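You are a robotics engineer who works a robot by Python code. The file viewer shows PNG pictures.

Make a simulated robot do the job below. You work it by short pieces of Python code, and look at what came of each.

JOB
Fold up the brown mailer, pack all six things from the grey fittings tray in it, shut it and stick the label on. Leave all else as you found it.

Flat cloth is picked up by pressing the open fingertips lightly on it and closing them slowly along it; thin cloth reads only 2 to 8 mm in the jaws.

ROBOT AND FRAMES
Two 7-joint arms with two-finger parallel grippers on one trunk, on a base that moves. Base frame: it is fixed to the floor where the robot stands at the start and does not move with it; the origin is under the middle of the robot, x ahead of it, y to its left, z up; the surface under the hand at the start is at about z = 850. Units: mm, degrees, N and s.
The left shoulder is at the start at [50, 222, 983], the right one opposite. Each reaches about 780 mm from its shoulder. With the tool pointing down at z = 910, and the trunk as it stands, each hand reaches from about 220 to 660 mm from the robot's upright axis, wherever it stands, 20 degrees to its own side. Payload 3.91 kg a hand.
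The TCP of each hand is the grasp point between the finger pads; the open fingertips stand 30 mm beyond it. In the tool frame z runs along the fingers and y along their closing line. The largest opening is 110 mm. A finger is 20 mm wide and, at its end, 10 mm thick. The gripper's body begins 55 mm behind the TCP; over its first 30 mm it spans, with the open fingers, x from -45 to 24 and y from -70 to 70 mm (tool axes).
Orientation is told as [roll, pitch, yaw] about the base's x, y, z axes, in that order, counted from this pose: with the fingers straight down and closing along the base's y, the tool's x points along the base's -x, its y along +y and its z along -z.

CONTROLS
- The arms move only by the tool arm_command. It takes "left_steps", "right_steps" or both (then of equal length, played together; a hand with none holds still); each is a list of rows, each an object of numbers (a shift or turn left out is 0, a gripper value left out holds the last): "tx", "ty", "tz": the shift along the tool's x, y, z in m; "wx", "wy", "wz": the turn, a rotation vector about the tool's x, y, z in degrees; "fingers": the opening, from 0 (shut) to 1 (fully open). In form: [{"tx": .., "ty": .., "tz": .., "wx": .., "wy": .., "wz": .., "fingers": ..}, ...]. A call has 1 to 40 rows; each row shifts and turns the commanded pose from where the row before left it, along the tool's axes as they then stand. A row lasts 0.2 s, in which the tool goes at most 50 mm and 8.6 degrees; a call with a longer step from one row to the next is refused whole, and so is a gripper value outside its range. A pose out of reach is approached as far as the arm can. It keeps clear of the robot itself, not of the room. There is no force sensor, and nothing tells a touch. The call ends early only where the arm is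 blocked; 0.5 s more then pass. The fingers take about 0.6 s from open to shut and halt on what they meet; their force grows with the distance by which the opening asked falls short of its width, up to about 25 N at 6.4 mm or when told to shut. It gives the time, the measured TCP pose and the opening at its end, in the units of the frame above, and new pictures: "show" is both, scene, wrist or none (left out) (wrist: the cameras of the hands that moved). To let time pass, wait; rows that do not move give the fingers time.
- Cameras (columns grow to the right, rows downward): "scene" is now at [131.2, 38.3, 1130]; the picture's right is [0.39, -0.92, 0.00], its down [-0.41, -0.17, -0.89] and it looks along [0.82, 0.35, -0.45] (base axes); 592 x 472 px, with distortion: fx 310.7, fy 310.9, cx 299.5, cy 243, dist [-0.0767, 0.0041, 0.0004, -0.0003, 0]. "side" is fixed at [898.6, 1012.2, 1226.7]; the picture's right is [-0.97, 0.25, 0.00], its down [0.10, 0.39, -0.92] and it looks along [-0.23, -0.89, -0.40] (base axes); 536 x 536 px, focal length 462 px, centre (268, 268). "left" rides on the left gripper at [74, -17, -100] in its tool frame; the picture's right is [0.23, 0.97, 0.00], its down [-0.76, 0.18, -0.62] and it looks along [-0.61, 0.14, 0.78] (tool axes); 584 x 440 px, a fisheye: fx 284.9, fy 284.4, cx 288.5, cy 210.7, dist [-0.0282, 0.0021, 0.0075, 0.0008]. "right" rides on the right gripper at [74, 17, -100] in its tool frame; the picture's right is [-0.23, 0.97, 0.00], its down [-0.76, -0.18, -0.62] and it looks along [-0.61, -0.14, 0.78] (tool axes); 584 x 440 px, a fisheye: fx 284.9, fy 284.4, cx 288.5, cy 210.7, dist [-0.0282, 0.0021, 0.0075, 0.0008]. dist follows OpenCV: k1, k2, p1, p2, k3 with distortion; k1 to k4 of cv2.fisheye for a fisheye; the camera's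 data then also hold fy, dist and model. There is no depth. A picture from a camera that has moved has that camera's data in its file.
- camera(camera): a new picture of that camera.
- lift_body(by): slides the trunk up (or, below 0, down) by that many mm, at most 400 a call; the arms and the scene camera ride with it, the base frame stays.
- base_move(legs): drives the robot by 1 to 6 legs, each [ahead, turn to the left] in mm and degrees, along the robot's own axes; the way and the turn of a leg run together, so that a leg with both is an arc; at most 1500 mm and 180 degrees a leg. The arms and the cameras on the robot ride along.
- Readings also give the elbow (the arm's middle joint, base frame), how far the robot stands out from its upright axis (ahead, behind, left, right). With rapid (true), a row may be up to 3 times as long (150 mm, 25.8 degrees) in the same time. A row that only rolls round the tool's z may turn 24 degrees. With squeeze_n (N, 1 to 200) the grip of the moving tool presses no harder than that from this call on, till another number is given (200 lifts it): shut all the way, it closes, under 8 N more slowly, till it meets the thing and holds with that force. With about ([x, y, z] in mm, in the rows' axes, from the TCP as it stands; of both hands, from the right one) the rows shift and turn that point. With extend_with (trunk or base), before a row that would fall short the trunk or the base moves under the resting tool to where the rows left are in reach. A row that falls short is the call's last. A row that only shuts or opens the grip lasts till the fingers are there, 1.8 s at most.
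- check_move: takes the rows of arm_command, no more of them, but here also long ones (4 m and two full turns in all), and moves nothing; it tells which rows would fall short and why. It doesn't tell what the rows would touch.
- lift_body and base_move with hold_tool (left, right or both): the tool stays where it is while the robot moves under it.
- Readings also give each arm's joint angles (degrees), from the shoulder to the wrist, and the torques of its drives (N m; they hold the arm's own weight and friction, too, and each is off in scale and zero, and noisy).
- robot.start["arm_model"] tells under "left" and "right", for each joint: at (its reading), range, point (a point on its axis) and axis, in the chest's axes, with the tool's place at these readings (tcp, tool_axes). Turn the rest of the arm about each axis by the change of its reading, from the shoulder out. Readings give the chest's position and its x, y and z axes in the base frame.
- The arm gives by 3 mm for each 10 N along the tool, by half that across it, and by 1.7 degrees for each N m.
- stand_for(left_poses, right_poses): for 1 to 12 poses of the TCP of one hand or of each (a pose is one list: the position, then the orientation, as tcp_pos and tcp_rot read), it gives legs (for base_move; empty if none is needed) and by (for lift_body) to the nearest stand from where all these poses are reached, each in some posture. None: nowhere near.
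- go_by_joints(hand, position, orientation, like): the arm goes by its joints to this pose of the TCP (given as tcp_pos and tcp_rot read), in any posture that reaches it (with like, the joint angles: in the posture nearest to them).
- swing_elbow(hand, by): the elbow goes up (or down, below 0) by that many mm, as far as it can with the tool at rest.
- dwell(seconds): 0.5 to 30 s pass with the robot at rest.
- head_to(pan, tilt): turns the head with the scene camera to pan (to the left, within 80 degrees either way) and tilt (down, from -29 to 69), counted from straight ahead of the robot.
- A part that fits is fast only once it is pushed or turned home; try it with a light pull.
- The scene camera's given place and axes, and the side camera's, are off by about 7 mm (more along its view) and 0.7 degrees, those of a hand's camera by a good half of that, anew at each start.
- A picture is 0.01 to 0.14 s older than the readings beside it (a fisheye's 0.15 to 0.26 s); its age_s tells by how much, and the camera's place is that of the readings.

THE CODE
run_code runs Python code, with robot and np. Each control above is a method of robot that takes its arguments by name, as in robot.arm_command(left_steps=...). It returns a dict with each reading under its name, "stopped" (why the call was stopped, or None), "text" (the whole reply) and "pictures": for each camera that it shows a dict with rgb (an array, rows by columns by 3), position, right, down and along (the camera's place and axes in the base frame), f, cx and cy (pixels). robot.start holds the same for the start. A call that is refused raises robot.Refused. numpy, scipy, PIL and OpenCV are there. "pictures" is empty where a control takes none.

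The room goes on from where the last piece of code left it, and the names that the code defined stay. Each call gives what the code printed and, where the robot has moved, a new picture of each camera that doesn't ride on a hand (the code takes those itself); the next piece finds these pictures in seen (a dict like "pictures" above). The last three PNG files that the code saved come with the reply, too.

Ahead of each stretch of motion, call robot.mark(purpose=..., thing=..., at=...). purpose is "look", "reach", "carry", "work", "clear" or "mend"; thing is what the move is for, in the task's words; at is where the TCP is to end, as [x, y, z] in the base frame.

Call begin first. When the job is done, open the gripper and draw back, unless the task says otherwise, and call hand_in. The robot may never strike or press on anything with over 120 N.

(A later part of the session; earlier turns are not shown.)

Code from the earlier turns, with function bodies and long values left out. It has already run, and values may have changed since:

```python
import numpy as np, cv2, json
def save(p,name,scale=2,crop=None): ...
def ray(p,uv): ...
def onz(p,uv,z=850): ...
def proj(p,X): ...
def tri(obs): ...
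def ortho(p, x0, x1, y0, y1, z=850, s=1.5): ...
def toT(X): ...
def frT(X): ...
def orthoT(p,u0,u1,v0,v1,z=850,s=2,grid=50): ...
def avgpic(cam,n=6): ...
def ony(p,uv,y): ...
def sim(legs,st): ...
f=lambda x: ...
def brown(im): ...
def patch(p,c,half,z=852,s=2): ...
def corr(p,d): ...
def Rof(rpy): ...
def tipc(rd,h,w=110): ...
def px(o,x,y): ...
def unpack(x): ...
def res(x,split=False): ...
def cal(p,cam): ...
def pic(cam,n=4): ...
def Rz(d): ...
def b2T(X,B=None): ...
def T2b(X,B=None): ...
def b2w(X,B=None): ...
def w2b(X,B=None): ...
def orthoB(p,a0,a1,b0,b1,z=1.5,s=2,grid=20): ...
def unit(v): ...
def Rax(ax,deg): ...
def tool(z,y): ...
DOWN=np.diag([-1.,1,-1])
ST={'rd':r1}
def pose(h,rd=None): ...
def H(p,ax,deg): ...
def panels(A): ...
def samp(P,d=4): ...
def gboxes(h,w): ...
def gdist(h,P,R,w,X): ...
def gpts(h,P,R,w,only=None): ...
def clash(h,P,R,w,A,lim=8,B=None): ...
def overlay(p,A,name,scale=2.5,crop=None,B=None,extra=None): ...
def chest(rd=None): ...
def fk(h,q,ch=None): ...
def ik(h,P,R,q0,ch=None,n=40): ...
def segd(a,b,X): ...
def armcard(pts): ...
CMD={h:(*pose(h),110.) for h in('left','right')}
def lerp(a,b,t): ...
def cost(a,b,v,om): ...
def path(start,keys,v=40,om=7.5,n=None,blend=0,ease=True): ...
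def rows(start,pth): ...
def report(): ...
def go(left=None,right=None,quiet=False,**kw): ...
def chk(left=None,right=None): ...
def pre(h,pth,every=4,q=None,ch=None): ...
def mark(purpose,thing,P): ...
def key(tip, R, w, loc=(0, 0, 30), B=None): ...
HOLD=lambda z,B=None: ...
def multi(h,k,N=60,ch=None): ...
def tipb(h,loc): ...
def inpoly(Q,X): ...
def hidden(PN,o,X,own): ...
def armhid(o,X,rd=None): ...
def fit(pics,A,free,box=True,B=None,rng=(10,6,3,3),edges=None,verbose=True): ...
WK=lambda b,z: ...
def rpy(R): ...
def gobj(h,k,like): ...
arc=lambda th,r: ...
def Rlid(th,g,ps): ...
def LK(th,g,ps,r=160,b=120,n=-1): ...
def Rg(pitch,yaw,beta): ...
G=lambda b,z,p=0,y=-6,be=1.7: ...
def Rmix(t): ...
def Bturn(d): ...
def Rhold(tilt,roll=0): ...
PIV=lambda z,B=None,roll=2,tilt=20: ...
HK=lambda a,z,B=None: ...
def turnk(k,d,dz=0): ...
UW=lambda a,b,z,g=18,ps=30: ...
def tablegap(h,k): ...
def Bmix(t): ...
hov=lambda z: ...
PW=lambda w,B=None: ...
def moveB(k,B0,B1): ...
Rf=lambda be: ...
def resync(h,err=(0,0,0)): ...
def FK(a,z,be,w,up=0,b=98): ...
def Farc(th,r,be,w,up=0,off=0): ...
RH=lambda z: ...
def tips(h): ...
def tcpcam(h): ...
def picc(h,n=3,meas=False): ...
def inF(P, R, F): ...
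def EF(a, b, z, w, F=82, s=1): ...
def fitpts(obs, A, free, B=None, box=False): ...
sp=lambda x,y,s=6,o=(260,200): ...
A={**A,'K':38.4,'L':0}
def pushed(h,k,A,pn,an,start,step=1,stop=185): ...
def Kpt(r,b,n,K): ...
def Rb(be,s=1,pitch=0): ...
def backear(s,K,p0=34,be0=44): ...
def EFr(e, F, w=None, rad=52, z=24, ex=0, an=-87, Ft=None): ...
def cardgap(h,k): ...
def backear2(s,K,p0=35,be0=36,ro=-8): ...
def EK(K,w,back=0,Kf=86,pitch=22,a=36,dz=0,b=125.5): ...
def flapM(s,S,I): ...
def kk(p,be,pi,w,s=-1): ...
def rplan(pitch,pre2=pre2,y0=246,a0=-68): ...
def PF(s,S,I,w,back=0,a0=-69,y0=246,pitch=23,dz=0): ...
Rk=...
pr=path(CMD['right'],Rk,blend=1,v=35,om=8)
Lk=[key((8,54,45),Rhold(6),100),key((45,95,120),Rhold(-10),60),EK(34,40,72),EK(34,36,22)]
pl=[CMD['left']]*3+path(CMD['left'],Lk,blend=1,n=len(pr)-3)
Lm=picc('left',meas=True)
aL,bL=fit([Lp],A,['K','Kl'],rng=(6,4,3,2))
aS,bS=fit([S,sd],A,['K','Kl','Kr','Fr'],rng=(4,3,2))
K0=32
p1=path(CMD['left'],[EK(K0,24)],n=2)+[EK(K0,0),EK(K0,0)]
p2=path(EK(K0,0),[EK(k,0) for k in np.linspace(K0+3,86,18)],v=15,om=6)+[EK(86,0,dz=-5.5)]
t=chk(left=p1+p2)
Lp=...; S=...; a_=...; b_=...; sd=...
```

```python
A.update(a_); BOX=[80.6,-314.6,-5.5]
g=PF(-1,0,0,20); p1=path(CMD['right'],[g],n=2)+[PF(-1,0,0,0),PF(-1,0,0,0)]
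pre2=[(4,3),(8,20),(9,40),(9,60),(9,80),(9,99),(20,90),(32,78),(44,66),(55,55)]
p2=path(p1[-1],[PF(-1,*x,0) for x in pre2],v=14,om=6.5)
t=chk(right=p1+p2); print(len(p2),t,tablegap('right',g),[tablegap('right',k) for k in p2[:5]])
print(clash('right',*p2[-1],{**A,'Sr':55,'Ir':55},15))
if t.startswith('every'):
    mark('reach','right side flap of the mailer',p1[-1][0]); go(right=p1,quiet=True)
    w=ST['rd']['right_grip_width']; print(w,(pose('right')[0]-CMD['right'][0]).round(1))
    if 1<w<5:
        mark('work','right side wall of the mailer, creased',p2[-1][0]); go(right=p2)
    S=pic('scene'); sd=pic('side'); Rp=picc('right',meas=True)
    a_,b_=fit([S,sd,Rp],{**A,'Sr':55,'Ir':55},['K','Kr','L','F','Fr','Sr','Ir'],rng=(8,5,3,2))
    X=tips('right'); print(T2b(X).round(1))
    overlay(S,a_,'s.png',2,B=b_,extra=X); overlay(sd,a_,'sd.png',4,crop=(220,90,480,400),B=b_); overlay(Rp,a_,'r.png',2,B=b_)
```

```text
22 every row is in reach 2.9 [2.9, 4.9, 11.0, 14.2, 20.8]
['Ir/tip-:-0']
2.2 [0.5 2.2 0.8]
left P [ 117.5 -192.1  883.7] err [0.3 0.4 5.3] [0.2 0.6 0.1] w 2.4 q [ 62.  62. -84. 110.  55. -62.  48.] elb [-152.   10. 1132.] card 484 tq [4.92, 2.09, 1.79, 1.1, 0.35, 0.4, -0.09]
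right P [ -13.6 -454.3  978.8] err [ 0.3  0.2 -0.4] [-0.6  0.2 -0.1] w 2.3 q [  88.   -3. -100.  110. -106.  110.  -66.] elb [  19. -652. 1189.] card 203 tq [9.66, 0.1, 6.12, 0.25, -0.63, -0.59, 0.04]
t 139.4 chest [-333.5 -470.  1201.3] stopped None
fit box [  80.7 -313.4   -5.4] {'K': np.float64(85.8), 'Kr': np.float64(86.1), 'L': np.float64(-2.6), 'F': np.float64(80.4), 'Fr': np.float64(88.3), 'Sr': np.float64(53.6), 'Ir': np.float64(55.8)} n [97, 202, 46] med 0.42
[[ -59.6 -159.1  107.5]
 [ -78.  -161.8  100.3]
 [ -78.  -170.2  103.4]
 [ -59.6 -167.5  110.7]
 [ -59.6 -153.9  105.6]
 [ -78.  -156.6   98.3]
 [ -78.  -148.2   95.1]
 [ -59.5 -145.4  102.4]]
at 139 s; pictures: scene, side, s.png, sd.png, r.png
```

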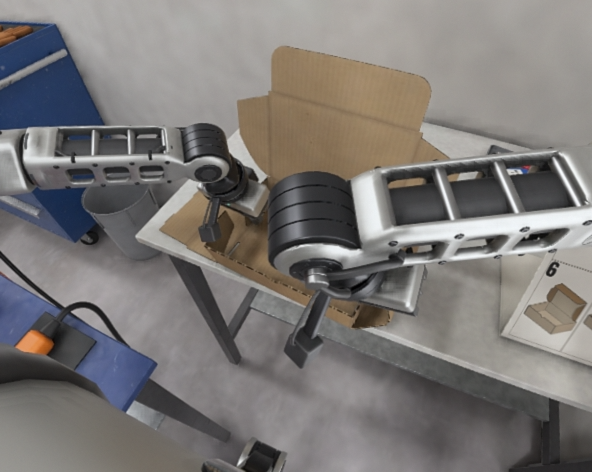

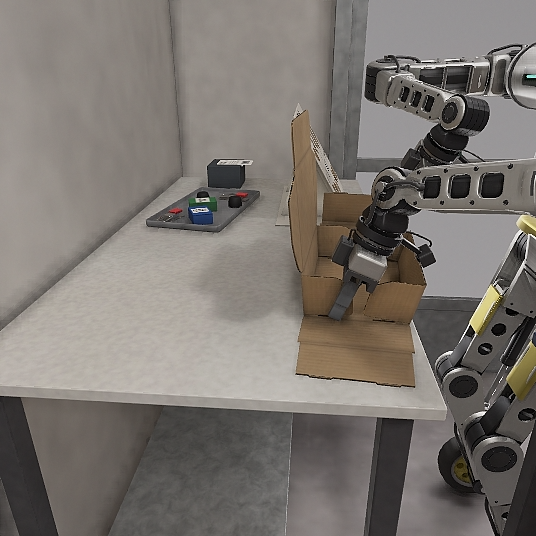

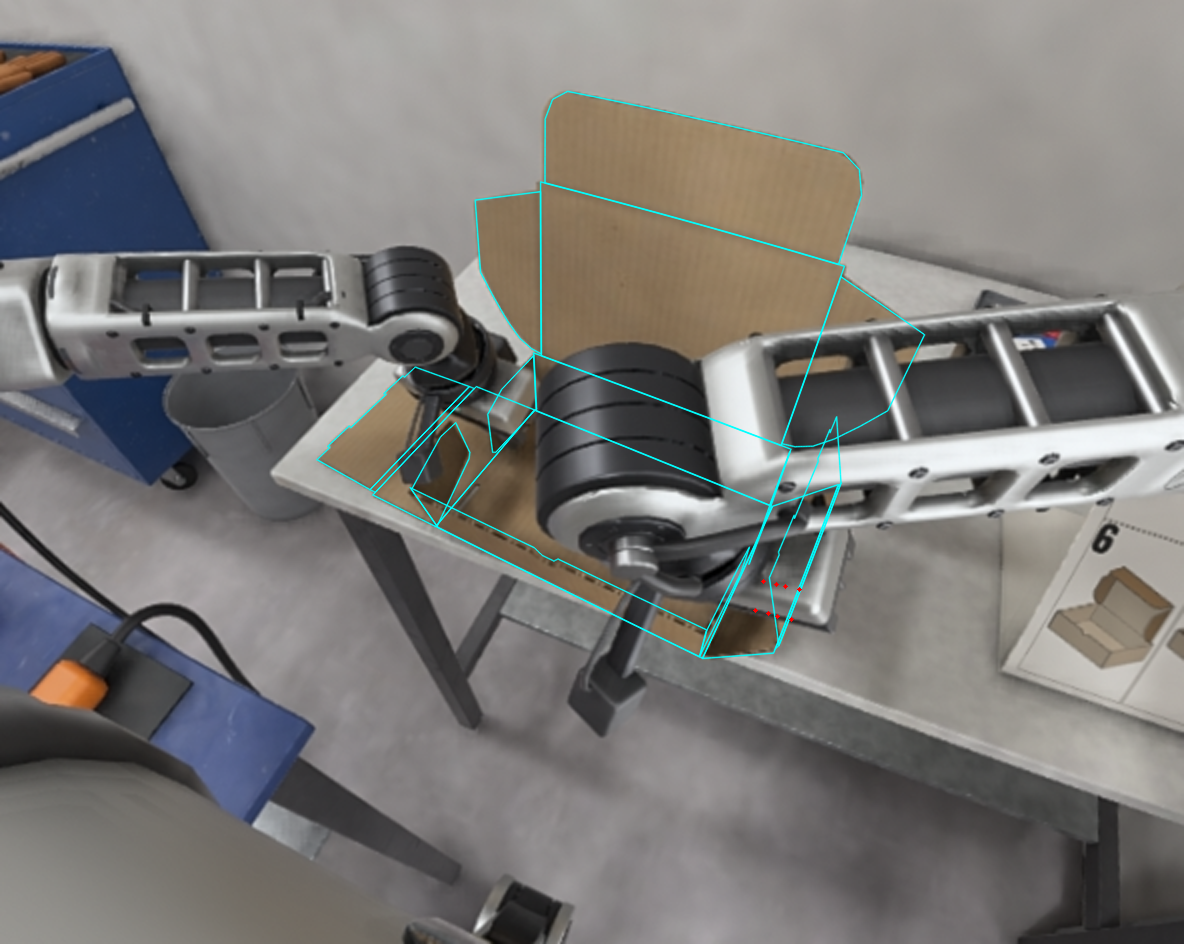

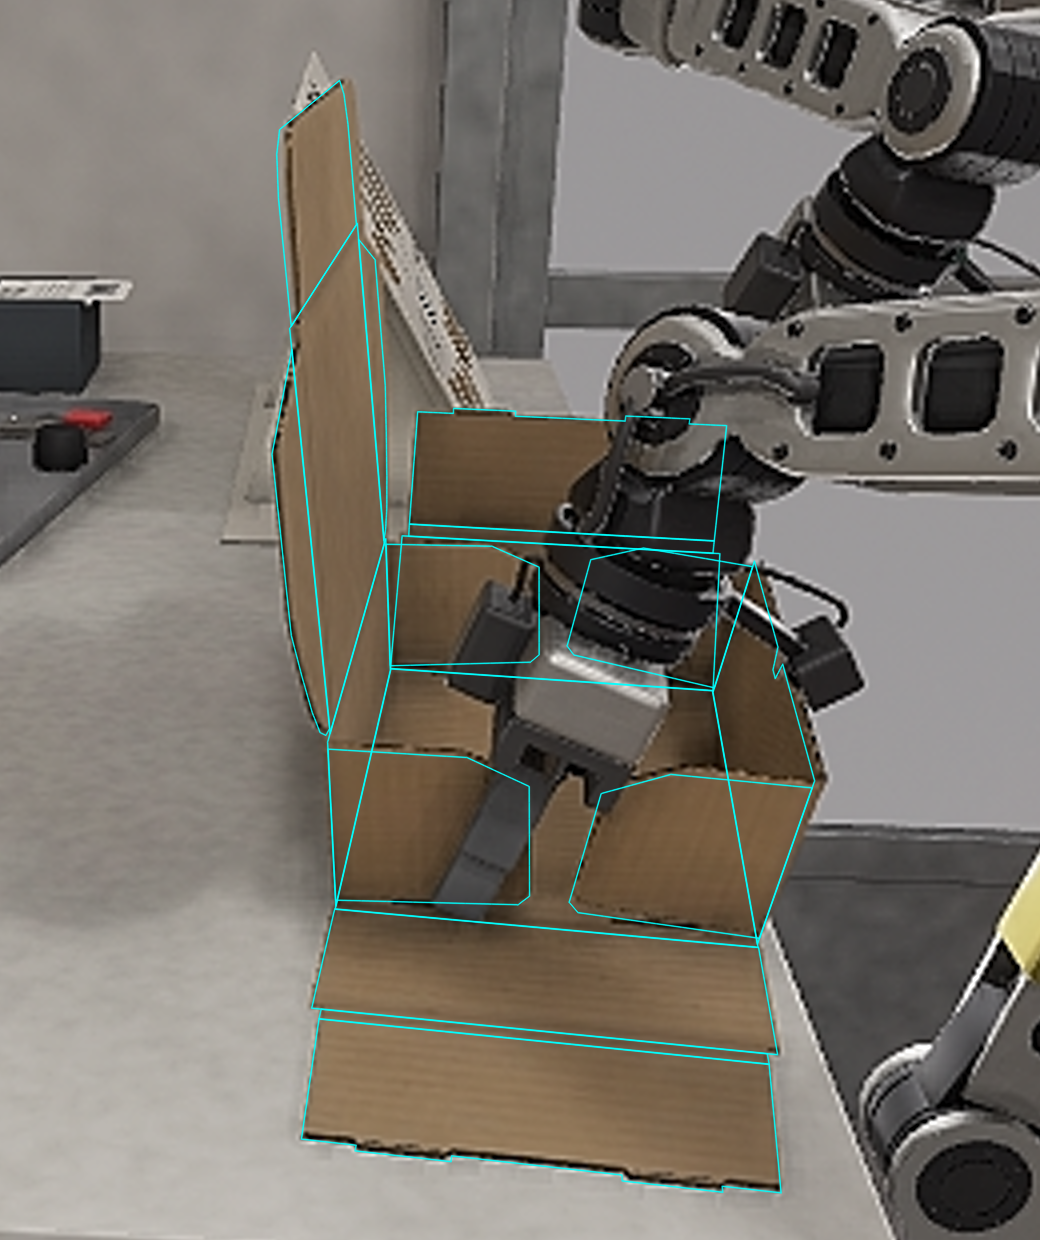

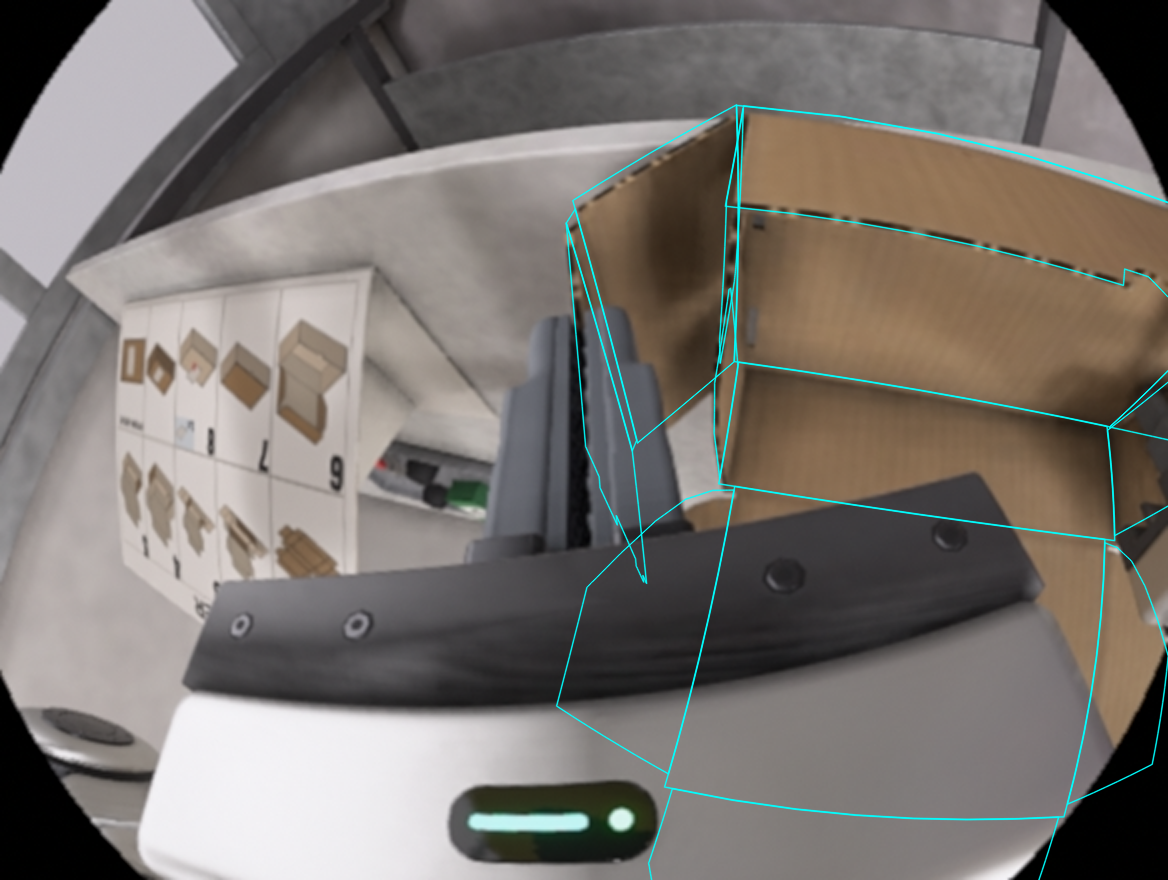

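```python
def RS(s,be,pitch): return Rax((1,0,0),-s*be)@Rhold(pitch)
def OF(s,a,y,z,be,w,pitch=23): return key((a,s*y,z),RS(s,be,pitch),w,(0,s*(w/2+1.6),30))
A.update(Sr=30,Ir=53,Kr=84,F=76,K=85,L=-0.7)
ks=[OF(-1,-64,186,98,-5,40),OF(-1,-52,212,75,18,95),OF(-1,-35,213,36,40,110),OF(-1,-25,203,20,47,110)]
pr=path(CMD['right'],ks,v=25,om=7.5,blend=1)
t=chk(right=pr); print(t)
for i,r in enumerate(pr): print(i,T2b(r[0]).round(),round(r[2]),'tg',tablegap('right',r),'card',cardgap('right',r),clash('right',*r,A,7))
if t.startswith('every'):
    mark('reach','right side wall of the mailer',pr[-1][0]); go(right=pr)
    S=pic('scene'); sd=pic('side'); Rp=picc('right',meas=True)
    a_,b_=fit([S,sd,Rp],A,['K','Kr','L','F','Fr','Sr','Ir'],rng=(10,6,3,2))
    X=tips('right'); print(T2b(X).round(1))
    overlay(S,a_,'s.png',2,B=b_,extra=X); overlay(sd,a_,'sd.png',4,crop=(220,90,480,400),B=b_); overlay(Rp,a_,'r.png',2,B=b_)
```

```text
every row is in reach
0 [ -79. -152.  128.] 10 tg 93.6 card tip-:199 []
1 [ -77. -159.  125.] 30 tg 90.2 card tip-:186 []
2 [ -74. -164.  123.] 48 tg 90.2 card tip-:173 ['Ir/tip-:2']
3 [ -70. -168.  120.] 66 tg 84.4 card tip-:161 ['Ir/tip-:-3']
4 [ -66. -172.  117.] 83 tg 74.5 card tip-:150 ['Ir/tip-:5']
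5 [ -61. -176.  112.] 95 tg 62.1 card body:135 []
6 [ -56. -180.  106.] 102 tg 48.4 card body:119 []
7 [ -50. -184.   98.] 107 tg 34.3 card body:103 []
8 [ -42. -186.   87.] 110 tg 19.1 card body:87 []
9 [ -37. -185.   80.] 110 tg 10.5 card body:80 ['Ir/body:5']
left P [ 117.6 -192.1  883.7] err [0.4 0.5 5.3] [0.1 0.6 0.3] w 2.4 q [ 62.  62. -84. 110.  55. -62.  48.] elb [-152.   10. 1132.] card 483 tq [5.32, 2.18, 1.74, 1.41, 0.1, 0.15, -0.04]
right P [  28.3 -493.4  929.3] err [ 2.   1.4 -0.9] [-0.5  0.   0. ] w 110.1 q [  67.   47. -102.  131. -163.   42.  -53.] elb [ -77. -894. 1114.] card 203 tq [9.75, 1.27, 5.62, 2.34, -0.49, -0.39, 0.11]
t 141.8 chest [-332.7 -470.8 1203.7] stopped None
fit box [  81.5 -313.8   -5.1] {'K': np.float64(84.5), 'Kr': np.float64(76.6), 'L': np.float64(-0.3), 'F': np.float64(66.0), 'Fr': np.float64(87.7), 'Sr': np.float64(16.9), 'Ir': np.float64(47.7)} n [196, 197, 81] med 0.48
[[ -13.9 -204.8   21.8]
 [ -32.3 -199.2   16.5]
 [ -32.3 -205.3    9.9]
 [ -13.9 -211.    15.3]
 [ -14.  -126.8  104.1]
 [ -32.4 -121.1   98.8]
 [ -32.4 -115.   105.3]
 [ -14.  -120.6  110.7]]
at 142 s; pictures: scene, side, s.png, sd.png, r.png
```

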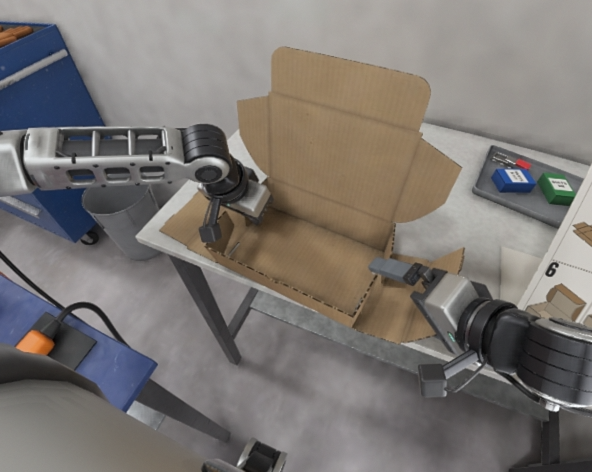

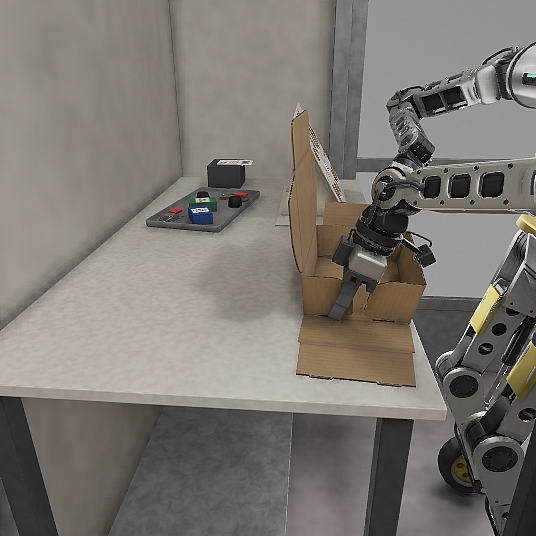

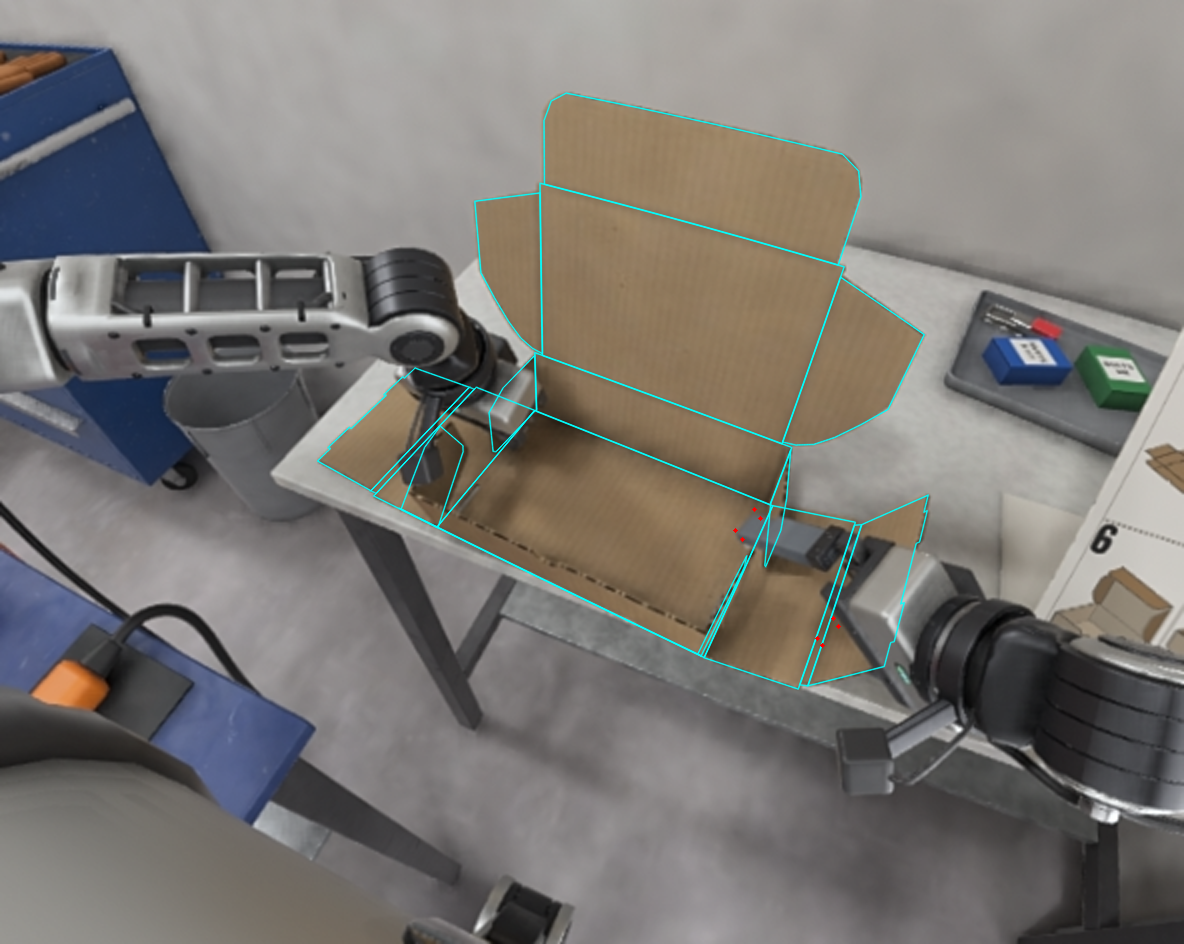

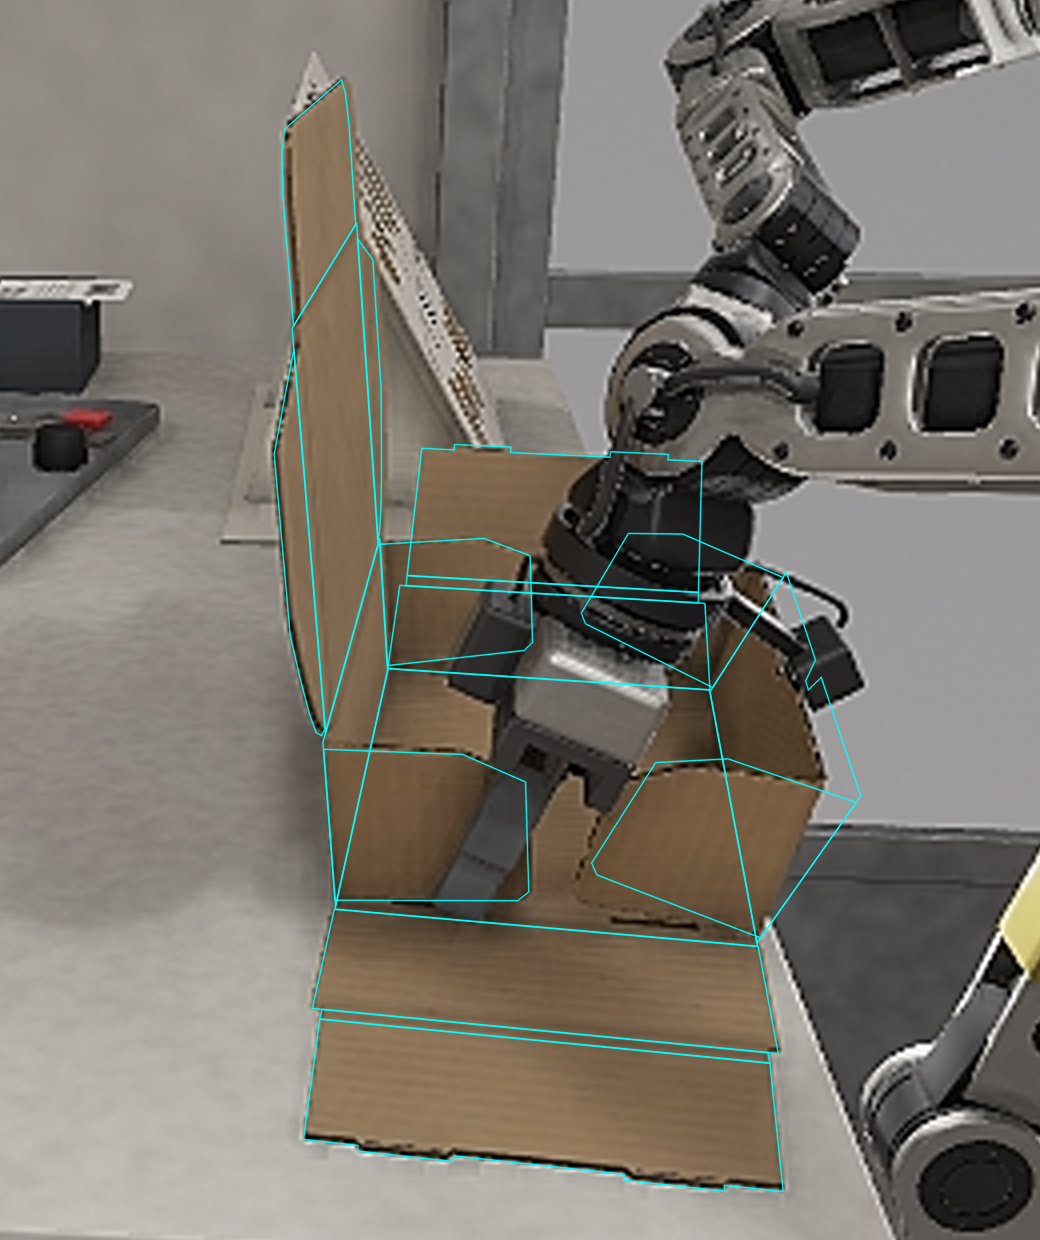

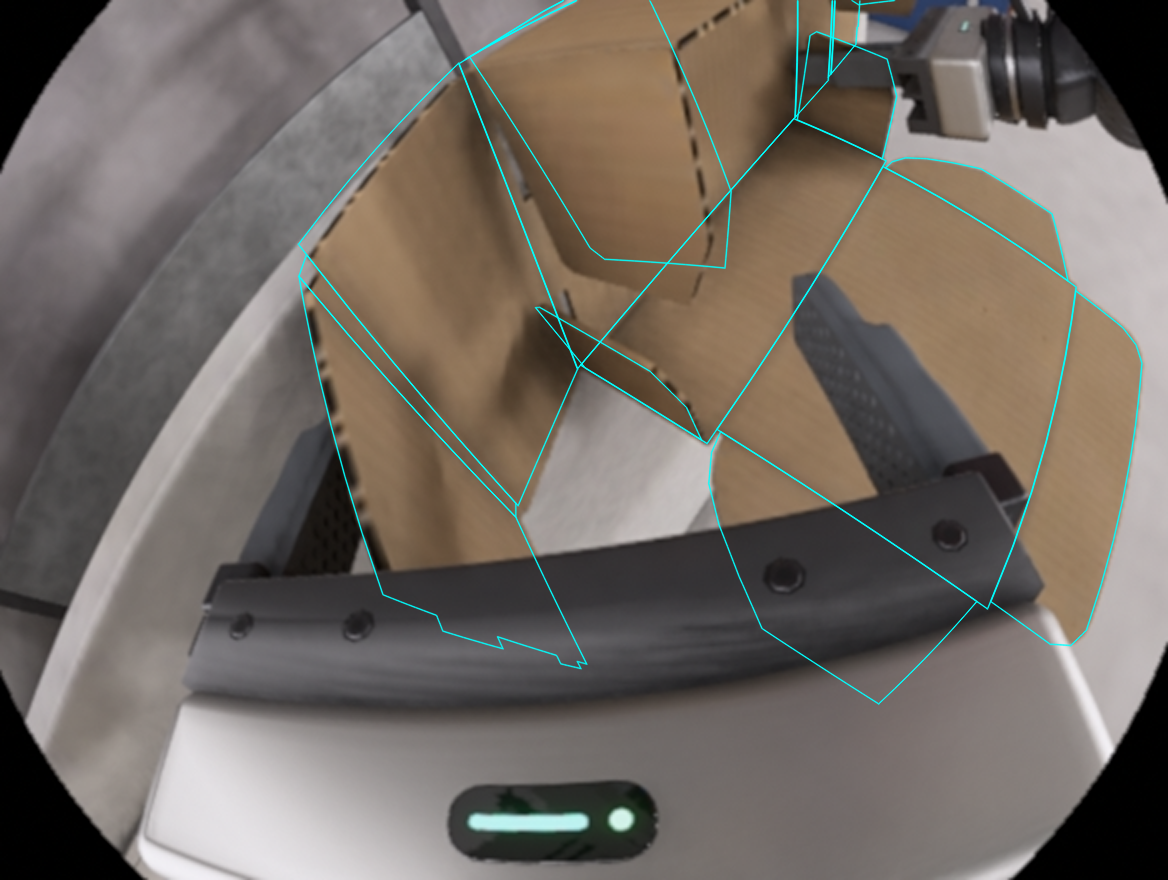

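```python
A.update(Sr=18,Ir=47,Kr=77,F=76,K=84.7,L=-0.5); BOX=[80.8,-314.2,-5.4]
def onS(S,r,off=1.5): S=np.radians(S); return 128+r*np.cos(S)+off*np.sin(S),1+r*np.sin(S)-off*np.cos(S)
ks=[OF(-1,-50,199,15.5,54,110),OF(-1,-58,186,14,59,110)]+[OF(-1,a,*onS(S,60,o),be,110) for a,S,be,o in((-55,30,59,3),(-45,45,58,4),(-30,60,57,4),(-15,75,56,4),(0,89,55,4.5))]
pr=path(CMD['right'],ks,v=14,om=6)
t=chk(right=pr); print(t); e=18
for i,r in enumerate(pr):
    e=pushed('right',r,A,'Sr','Sr',e)
    print(i,T2b(r[0]).round(),'tg',tablegap('right',r),'card',cardgap('right',r),'S',e,clash('right',*r,{**A,'Sr':e},7))
pre('right',pr,3)
```

```text
every row is in reach
0 [ -44. -186.   79.] tg 9.0 card body:82 S 18 ['Sr/tip-:5', 'Rr/tip-:5', 'Ir/body:2']
1 [ -57. -188.   78.] tg 6.4 card body:88 S 18 ['Sr/tip-:5', 'Rr/tip-:5', 'Ir/tip-:6']
2 [ -68. -182.   77.] tg 4.8 card body:96 S 18 ['Sr/tip-:2', 'Rr/tip-:2', 'Ir/tip-:3']
3 [ -68. -177.   87.] tg 14.4 card body:102 S 27 ['Sr/tip-:1', 'Rr/tip-:1', 'Ir/tip-:4']
4 [ -62. -171.   97.] tg 24.6 card body:106 S 38 ['Sr/tip-:2', 'Rr/tip-:4']
5 [ -54. -164.  105.] tg 32.8 card body:107 S 48 ['Sr/tip-:1', 'Rr/tip-:6']
6 [ -44. -156.  112.] tg 39.1 card body:108 S 58 ['Sr/tip-:2']
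7 [ -35. -147.  116.] tg 44.0 card body:110 S 67 ['Sr/tip-:1']
8 [ -26. -138.  120.] tg 48.1 card body:110 S 76 ['Sr/tip-:1']
9 [ -17. -128.  122.] tg 50.0 card body:111 S 85 ['Fr/tip-:5', 'Sr/tip-:1']
10 [ -12. -124.  123.] tg 51.0 card body:111 S 90 ['Kr/tip-:3', 'Sr/tip-:1']
0 [  20. -495.  929.] q [  39.   48.  -75.  132. -157.   46.  -74.] e 0.0 elb [-137. -899. 1043.] card 206
3 [  -3. -484.  937.] q [   2.   36.  -40.  134. -149.   46. -106.] e 0.3 elb [-254. -854.  954.] card 217
6 [  22. -465.  962.] q [   5.   24.  -35.  132. -147.   60. -111.] e 0.1 elb [-236. -799.  929.] card 214
9 [  52. -441.  972.] q [  14.   18.  -38.  126. -148.   65. -109.] e 0.1 elb [-194. -770.  929.] card 204
10 [  57. -436.  973.] q [  16.   18.  -40.  125. -149.   65. -108.] e 0.1 elb [-184. -771.  932.] card 202
at 142 s; pictures: scene, side
```

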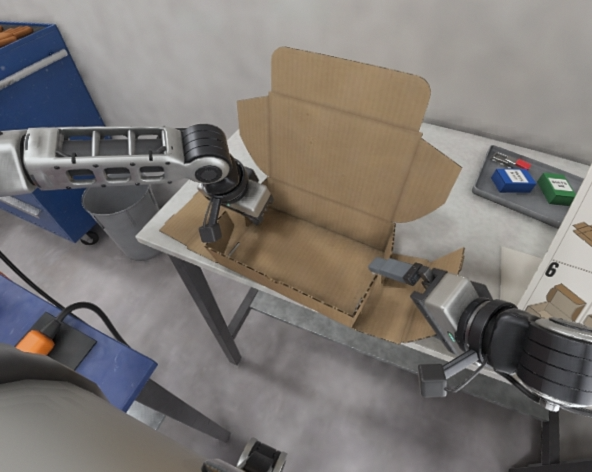

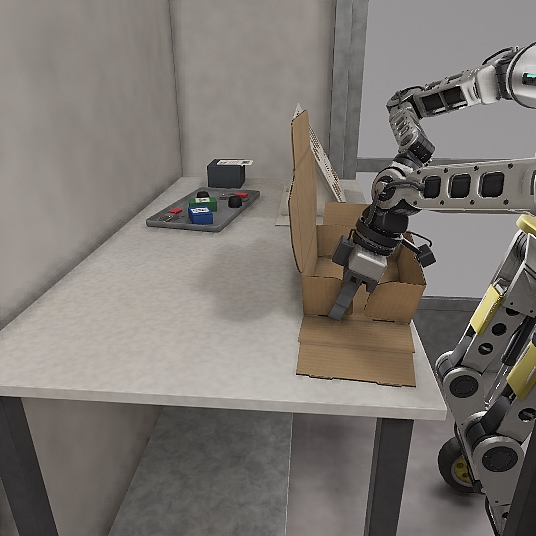

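```python
mark('work','right side wall of the mailer, swung upright',pr[-1][0]); go(right=pr)
S=pic('scene'); sd=pic('side'); Rp=picc('right',meas=True)
a_,b_=fit([S,sd,Rp],{**A,'Sr':90,'Ir':48,'Kr':90,'Fr':90},['Sr','Ir'],rng=(10,6,3,2))
X=tips('right'); print(T2b(X).round(1))
overlay(S,a_,'s.png',3,crop=(150,120,550,420),B=b_,extra=X); overlay(sd,a_,'sd.png',4,crop=(220,90,480,400),B=b_); overlay(Rp,a_,'r.png',2,B=b_)
```

```text
left P [ 118.3 -191.   883.8] err [1.2 1.6 5.4] [0.1 0.4 0.6] w 2.4 q [ 62.  62. -84. 110.  55. -62.  49.] elb [-152.   10. 1132.] card 483 tq [4.68, 1.83, 1.53, 1.76, 0.61, 0.44, -0.33]
right P [  56.2 -434.9  972.6] err [-1.3  1.4 -0.5] [-0.2  0.2 -0.1] w 110.1 q [  38.   34.  -64.  125. -150.   52.  -81.] elb [-111. -838. 1008.] card 195 tq [10.37, -0.8, 5.58, 3.95, -0.51, -1.61, 0.1]
t 144.3 chest [-332.7 -470.6 1203.2] stopped None
fit box [  85.3 -313.7   -3.9] {'Sr': np.float64(89.6), 'Ir': np.float64(35.7)} n [173, 200, 75] med 0.6
[[   7.6 -135.9   62.6]
 [ -10.8 -129.5   58.1]
 [ -10.8 -134.7   50.7]
 [   7.6 -141.1   55.2]
 [   8.   -70.4  155.2]
 [ -10.5  -64.   150.7]
 [ -10.4  -58.8  158. ]
 [   8.   -65.2  162.5]]
at 144 s; pictures: scene, side, s.png, sd.png, r.png
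```

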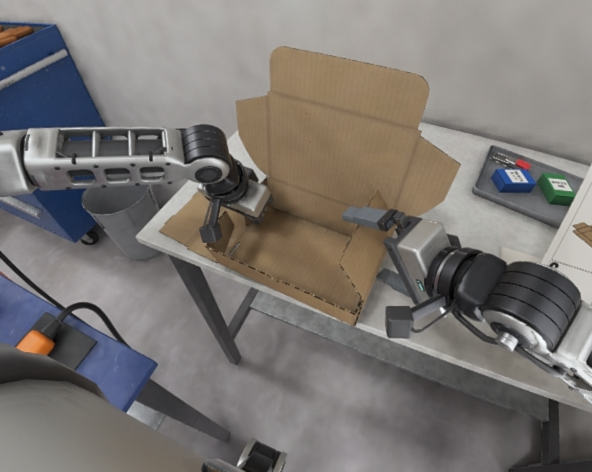

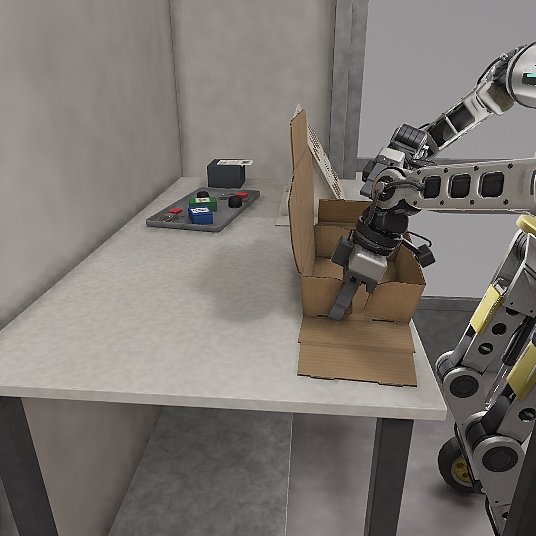

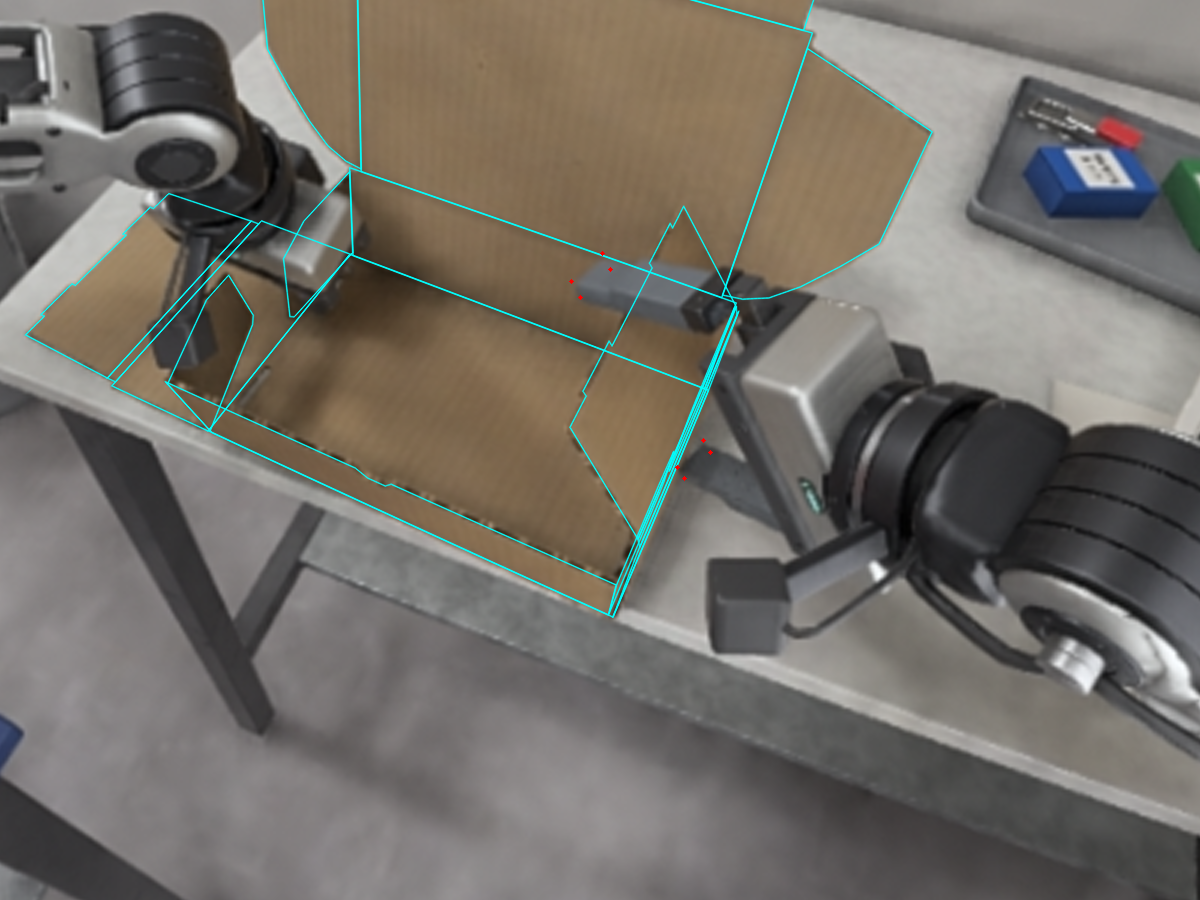

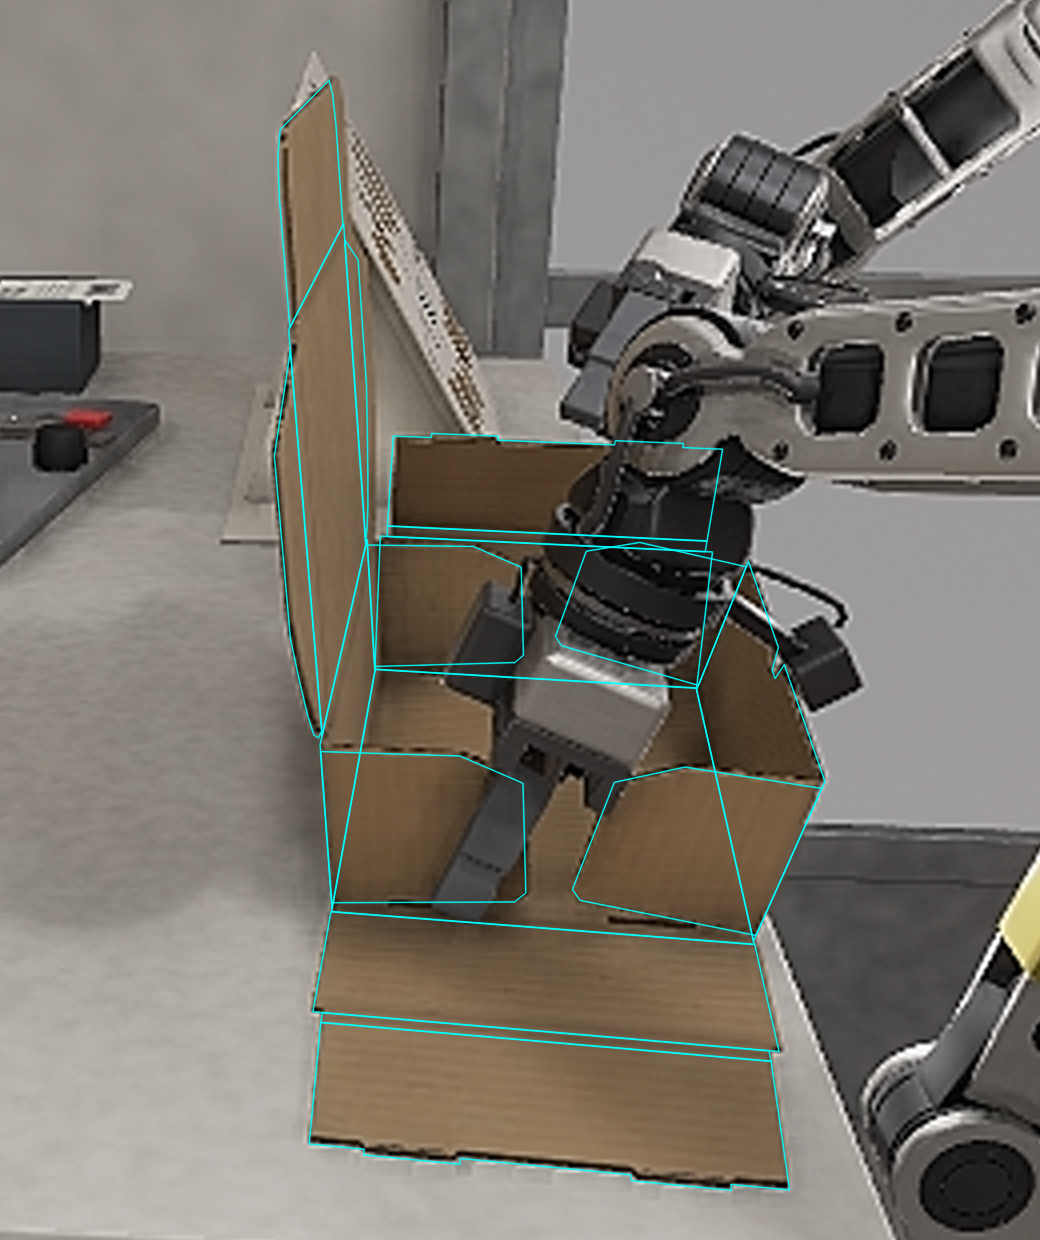

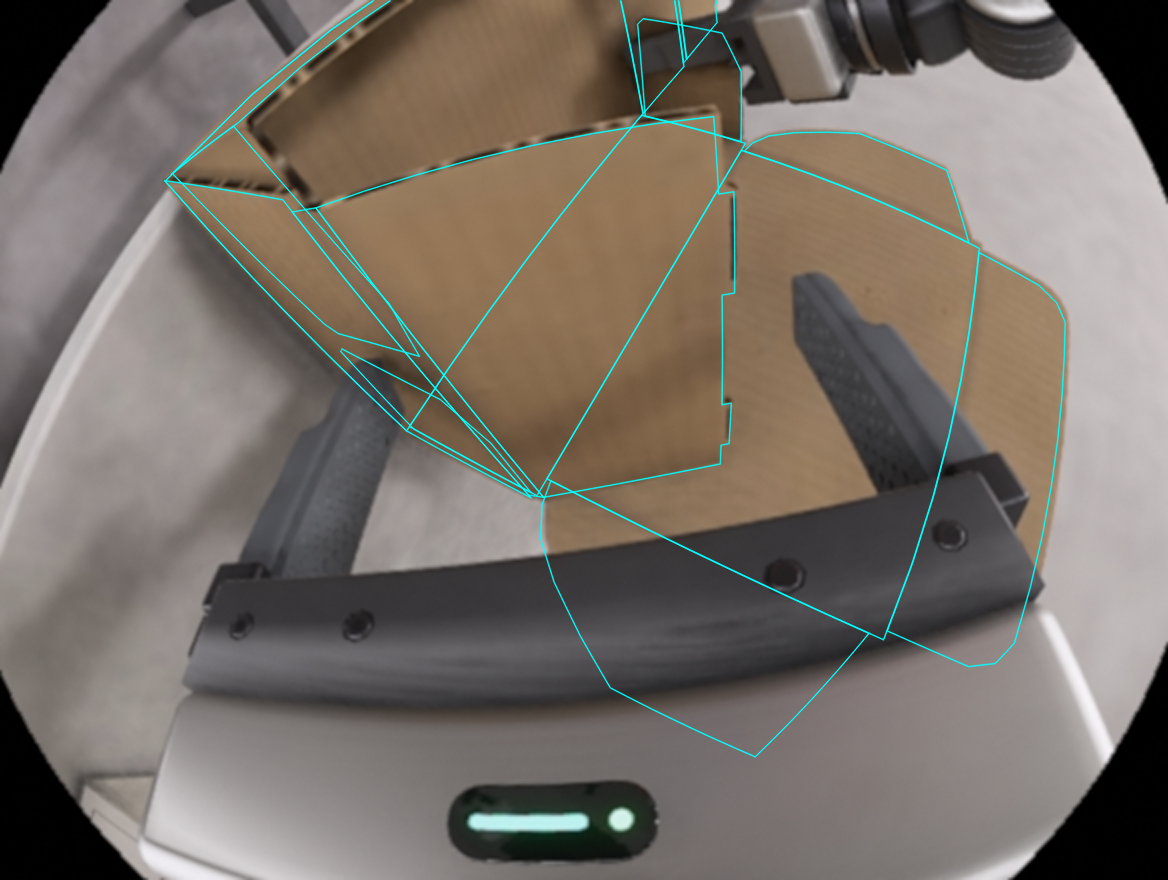

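```python
a_,b_=fit([S,sd,Rp],a_,['Sr','Ir','K','L','F'],B=b_,rng=(3,2,2))
A.update(a_); BOX=list(b_); A.update(Sr=89.5,Fr=90,Kr=90)
def ROLL(s,I,rho,oz,a=3,pitch=23,gap=0.7):
    Ir=np.radians(I); P2=np.array([128.4-6.5*np.sin(Ir/2),74.5+6.5*np.cos(Ir/2)])
    N=P2+rho*np.array([-np.sin(Ir),np.cos(Ir)])+1.3*np.array([np.cos(Ir),np.sin(Ir)]); O=np.array([129.3+gap,oz])
    be=np.arctan2(N[1]-O[1],O[0]-N[0]); w=np.linalg.norm(N-O)-3.2
    O=O+10*np.sin(np.radians(pitch))*np.array([np.sin(be),np.cos(be)])
    return OF(s,a,O[0],O[1],np.degrees(be),w,pitch)
ks=[OF(-1,1,133.6,67,66,100),OF(-1,1,133.6,67,65,66)]+[ROLL(-1,*x) for x in((50,48,62),(70,46,58),(90,46,53),(115,47,45),(140,52,33),(160,57,21),(172,59,17))]
pr=path(CMD['right'],ks,v=12,om=6.5)
t=chk(right=pr); print(t); e=36
for i,r in enumerate(pr):
    e=pushed('right',r,A,'Ir','Ir',e)
    print(i,T2b(r[0]).round(),round(r[2]),'card',cardgap('right',r),'I',e,clash('right',*r,{**A,'Ir':e},6))
pre('right',pr,3)
```

```text
fit box [  85.3 -313.6   -3.9] {'Sr': np.float64(89.7), 'Ir': np.float64(35.5), 'K': np.float64(85.2), 'L': np.float64(-1.3), 'F': np.float64(76.4)} n [177, 194, 79] med 0.52
every row is in reach
0 [ -17. -128.  124.] 107 card body:104 I 36 ['Fr/tip-:5', 'Sr/tip-:1']
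1 [ -12. -136.  125.] 101 card body:88 I 36 ['Sr/tip-:1']
2 [ -11. -141.  117.] 81 card body:81 I 36 ['Sr/tip-:1']
3 [ -10. -142.  109.] 65 card body:79 I 36 ['Sr/tip-:1', 'Ir/tip+:3']
4 [  -9. -138.  108.] 63 card body:87 I 44 ['Sr/tip-:1', 'Ir/tip+:1']
5 [  -9. -133.  106.] 61 card body:96 I 54 ['Sr/tip-:1', 'Ir/tip+:1']
6 [  -9. -129.  104.] 59 card body:106 I 64 ['Sr/tip-:1', 'Ir/tip+:1']
7 [  -9. -124.  100.] 58 card body:116 I 75 ['Sr/tip-:1', 'Ir/tip+:1']
8 [  -9. -120.   96.] 56 card body:126 I 86 ['Sr/tip-:0', 'Ir/tip+:1']
9 [  -9. -117.   91.] 53 card body:135 I 99 ['Kr/tip-:6', 'Sr/tip-:1', 'Ir/tip+:1']
10 [  -9. -114.   84.] 50 card body:144 I 114 ['Kr/tip-:5', 'Sr/tip-:0', 'Ir/tip+:1']
11 [  -9. -113.   74.] 44 card body:150 I 131 ['Kr/tip-:4', 'Sr/tip-:0', 'Ir/tip+:1']
12 [  -9. -114.   63.] 36 card body:154 I 147 ['Fr/tip-:4', 'Kr/tip-:3', 'Sr/tip-:0', 'Rr/fin-:4', 'Ir/tip+:1']
13 [  -9. -118.   52.] 23 card body:152 I 164 ['Fr/tip-:3', 'Kr/tip-:3', 'Sr/tip-:0', 'Rr/fin-:2', 'Ir/tip+:1']
14 [  -9. -121.   48.] 14 card body:153 I 174 ['Fr/fin-:2', 'Kr/tip-:3', 'Sr/fin-:-1', 'Rr/fin-:-1', 'Ir/tip+:2']
0 [  60. -440.  974.] q [  35.   35.  -61.  125. -148.   47.  -84.] e 0.1 elb [-124. -846. 1001.] card 190
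3 [  65. -455.  959.] q [  28.   37.  -56.  122. -142.   38.  -94.] e 0.1 elb [-150. -857.  991.] card 168
6 [  68. -441.  954.] q [  36.   28.  -58.  121. -147.   66.  -94.] e 0.1 elb [-110. -812.  988.] card 188
9 [  69. -430.  941.] q [  53.   20.  -74.  115. -144.   82.  -86.] e 0.2 elb [ -46. -774. 1036.] card 180
12 [  69. -426.  913.] q [  64.   11.  -87.  105. -138.   91.  -83.] e 0.1 elb [ -11. -727. 1076.] card 171
14 [  68. -433.  898.] q [  68.    9.  -93.  101. -135.   92.  -82.] e 0.1 elb [  -3. -714. 1092.] card 170
at 144 s; pictures: scene, side
```

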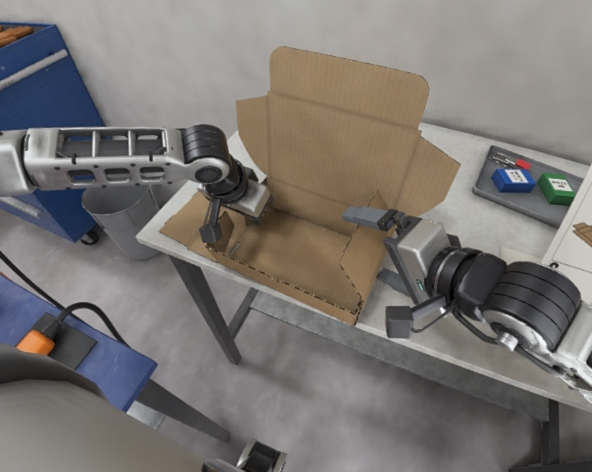

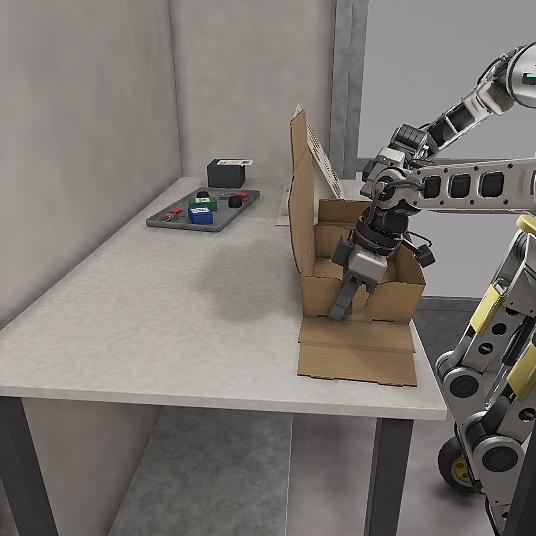

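```python
def lagw(P,w0):
    ws=[w0]+[k[2] for k in P]
    return [(k[0],k[1],ws[i]) for i,k in enumerate(P)]+[P[-1]]
ks=[OF(-1,1,135,67,66,110),OF(-1,1,135,67,65.5,66)]+[ROLL(-1,*x,gap=2) for x in((50,48,62),(70,46,58),(90,46,53),(105,47,48))]
pr=lagw(path(CMD['right'],ks,v=12,om=6.5),110)
mark('work','right inner wall of the mailer, rolled in',pr[-1][0]); go(right=pr)
S=pic('scene'); sd=pic('side'); Rp=picc('right',meas=True)
a_,b_=fit([S,sd,Rp],{**A,'Ir':105,'F':81},['Sr','Ir','F','K'],rng=(8,5,3,2))
X=tips('right'); print(T2b(X).round(1))
overlay(S,a_,'s.png',3,crop=(150,120,550,420),B=b_,extra=X); overlay(sd,None,'sd.png',5,crop=(280,150,480,350),B=b_); overlay(Rp,None,'r.png',2,B=b_)
```

```text
left P [ 118.5 -191.   883.8] err [1.3 1.5 5.4] [0.2 0.3 0.6] w 2.4 q [ 62.  62. -84. 110.  54. -62.  49.] elb [-152.   10. 1132.] card 483 tq [4.61, 2.05, 1.62, 1.77, 0.48, 0.24, -0.22]
right P [  69.3 -425.7  940.3] err [0.5 2.2 2.9] [ 0.1 -0.7 -0.2] w 56.0 q [  56.   18.  -76.  113. -144.   85.  -85.] elb [ -34. -762. 1046.] card 177 tq [8.74, -1.22, 3.28, 2.1, 0.37, -0.33, 0.08]
t 147.7 chest [-332.6 -470.4 1203.2] stopped None
fit box [  86.5 -314.    -3.7] {'Sr': np.float64(87.2), 'Ir': np.float64(103.5), 'F': np.float64(76.0), 'K': np.float64(85.4)} n [130, 170, 25] med 0.3
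[[  12.9 -132.7   58.1]
 [  -5.4 -129.9   50.5]
 [  -5.4 -138.4   47.4]
 [  12.9 -141.1   55. ]
 [  12.8  -77.    78.5]
 [  -5.5  -74.3   70.9]
 [  -5.5  -65.8   74. ]
 [  12.8  -68.5   81.6]]
at 148 s; pictures: scene, side, s.png, sd.png, r.png
```

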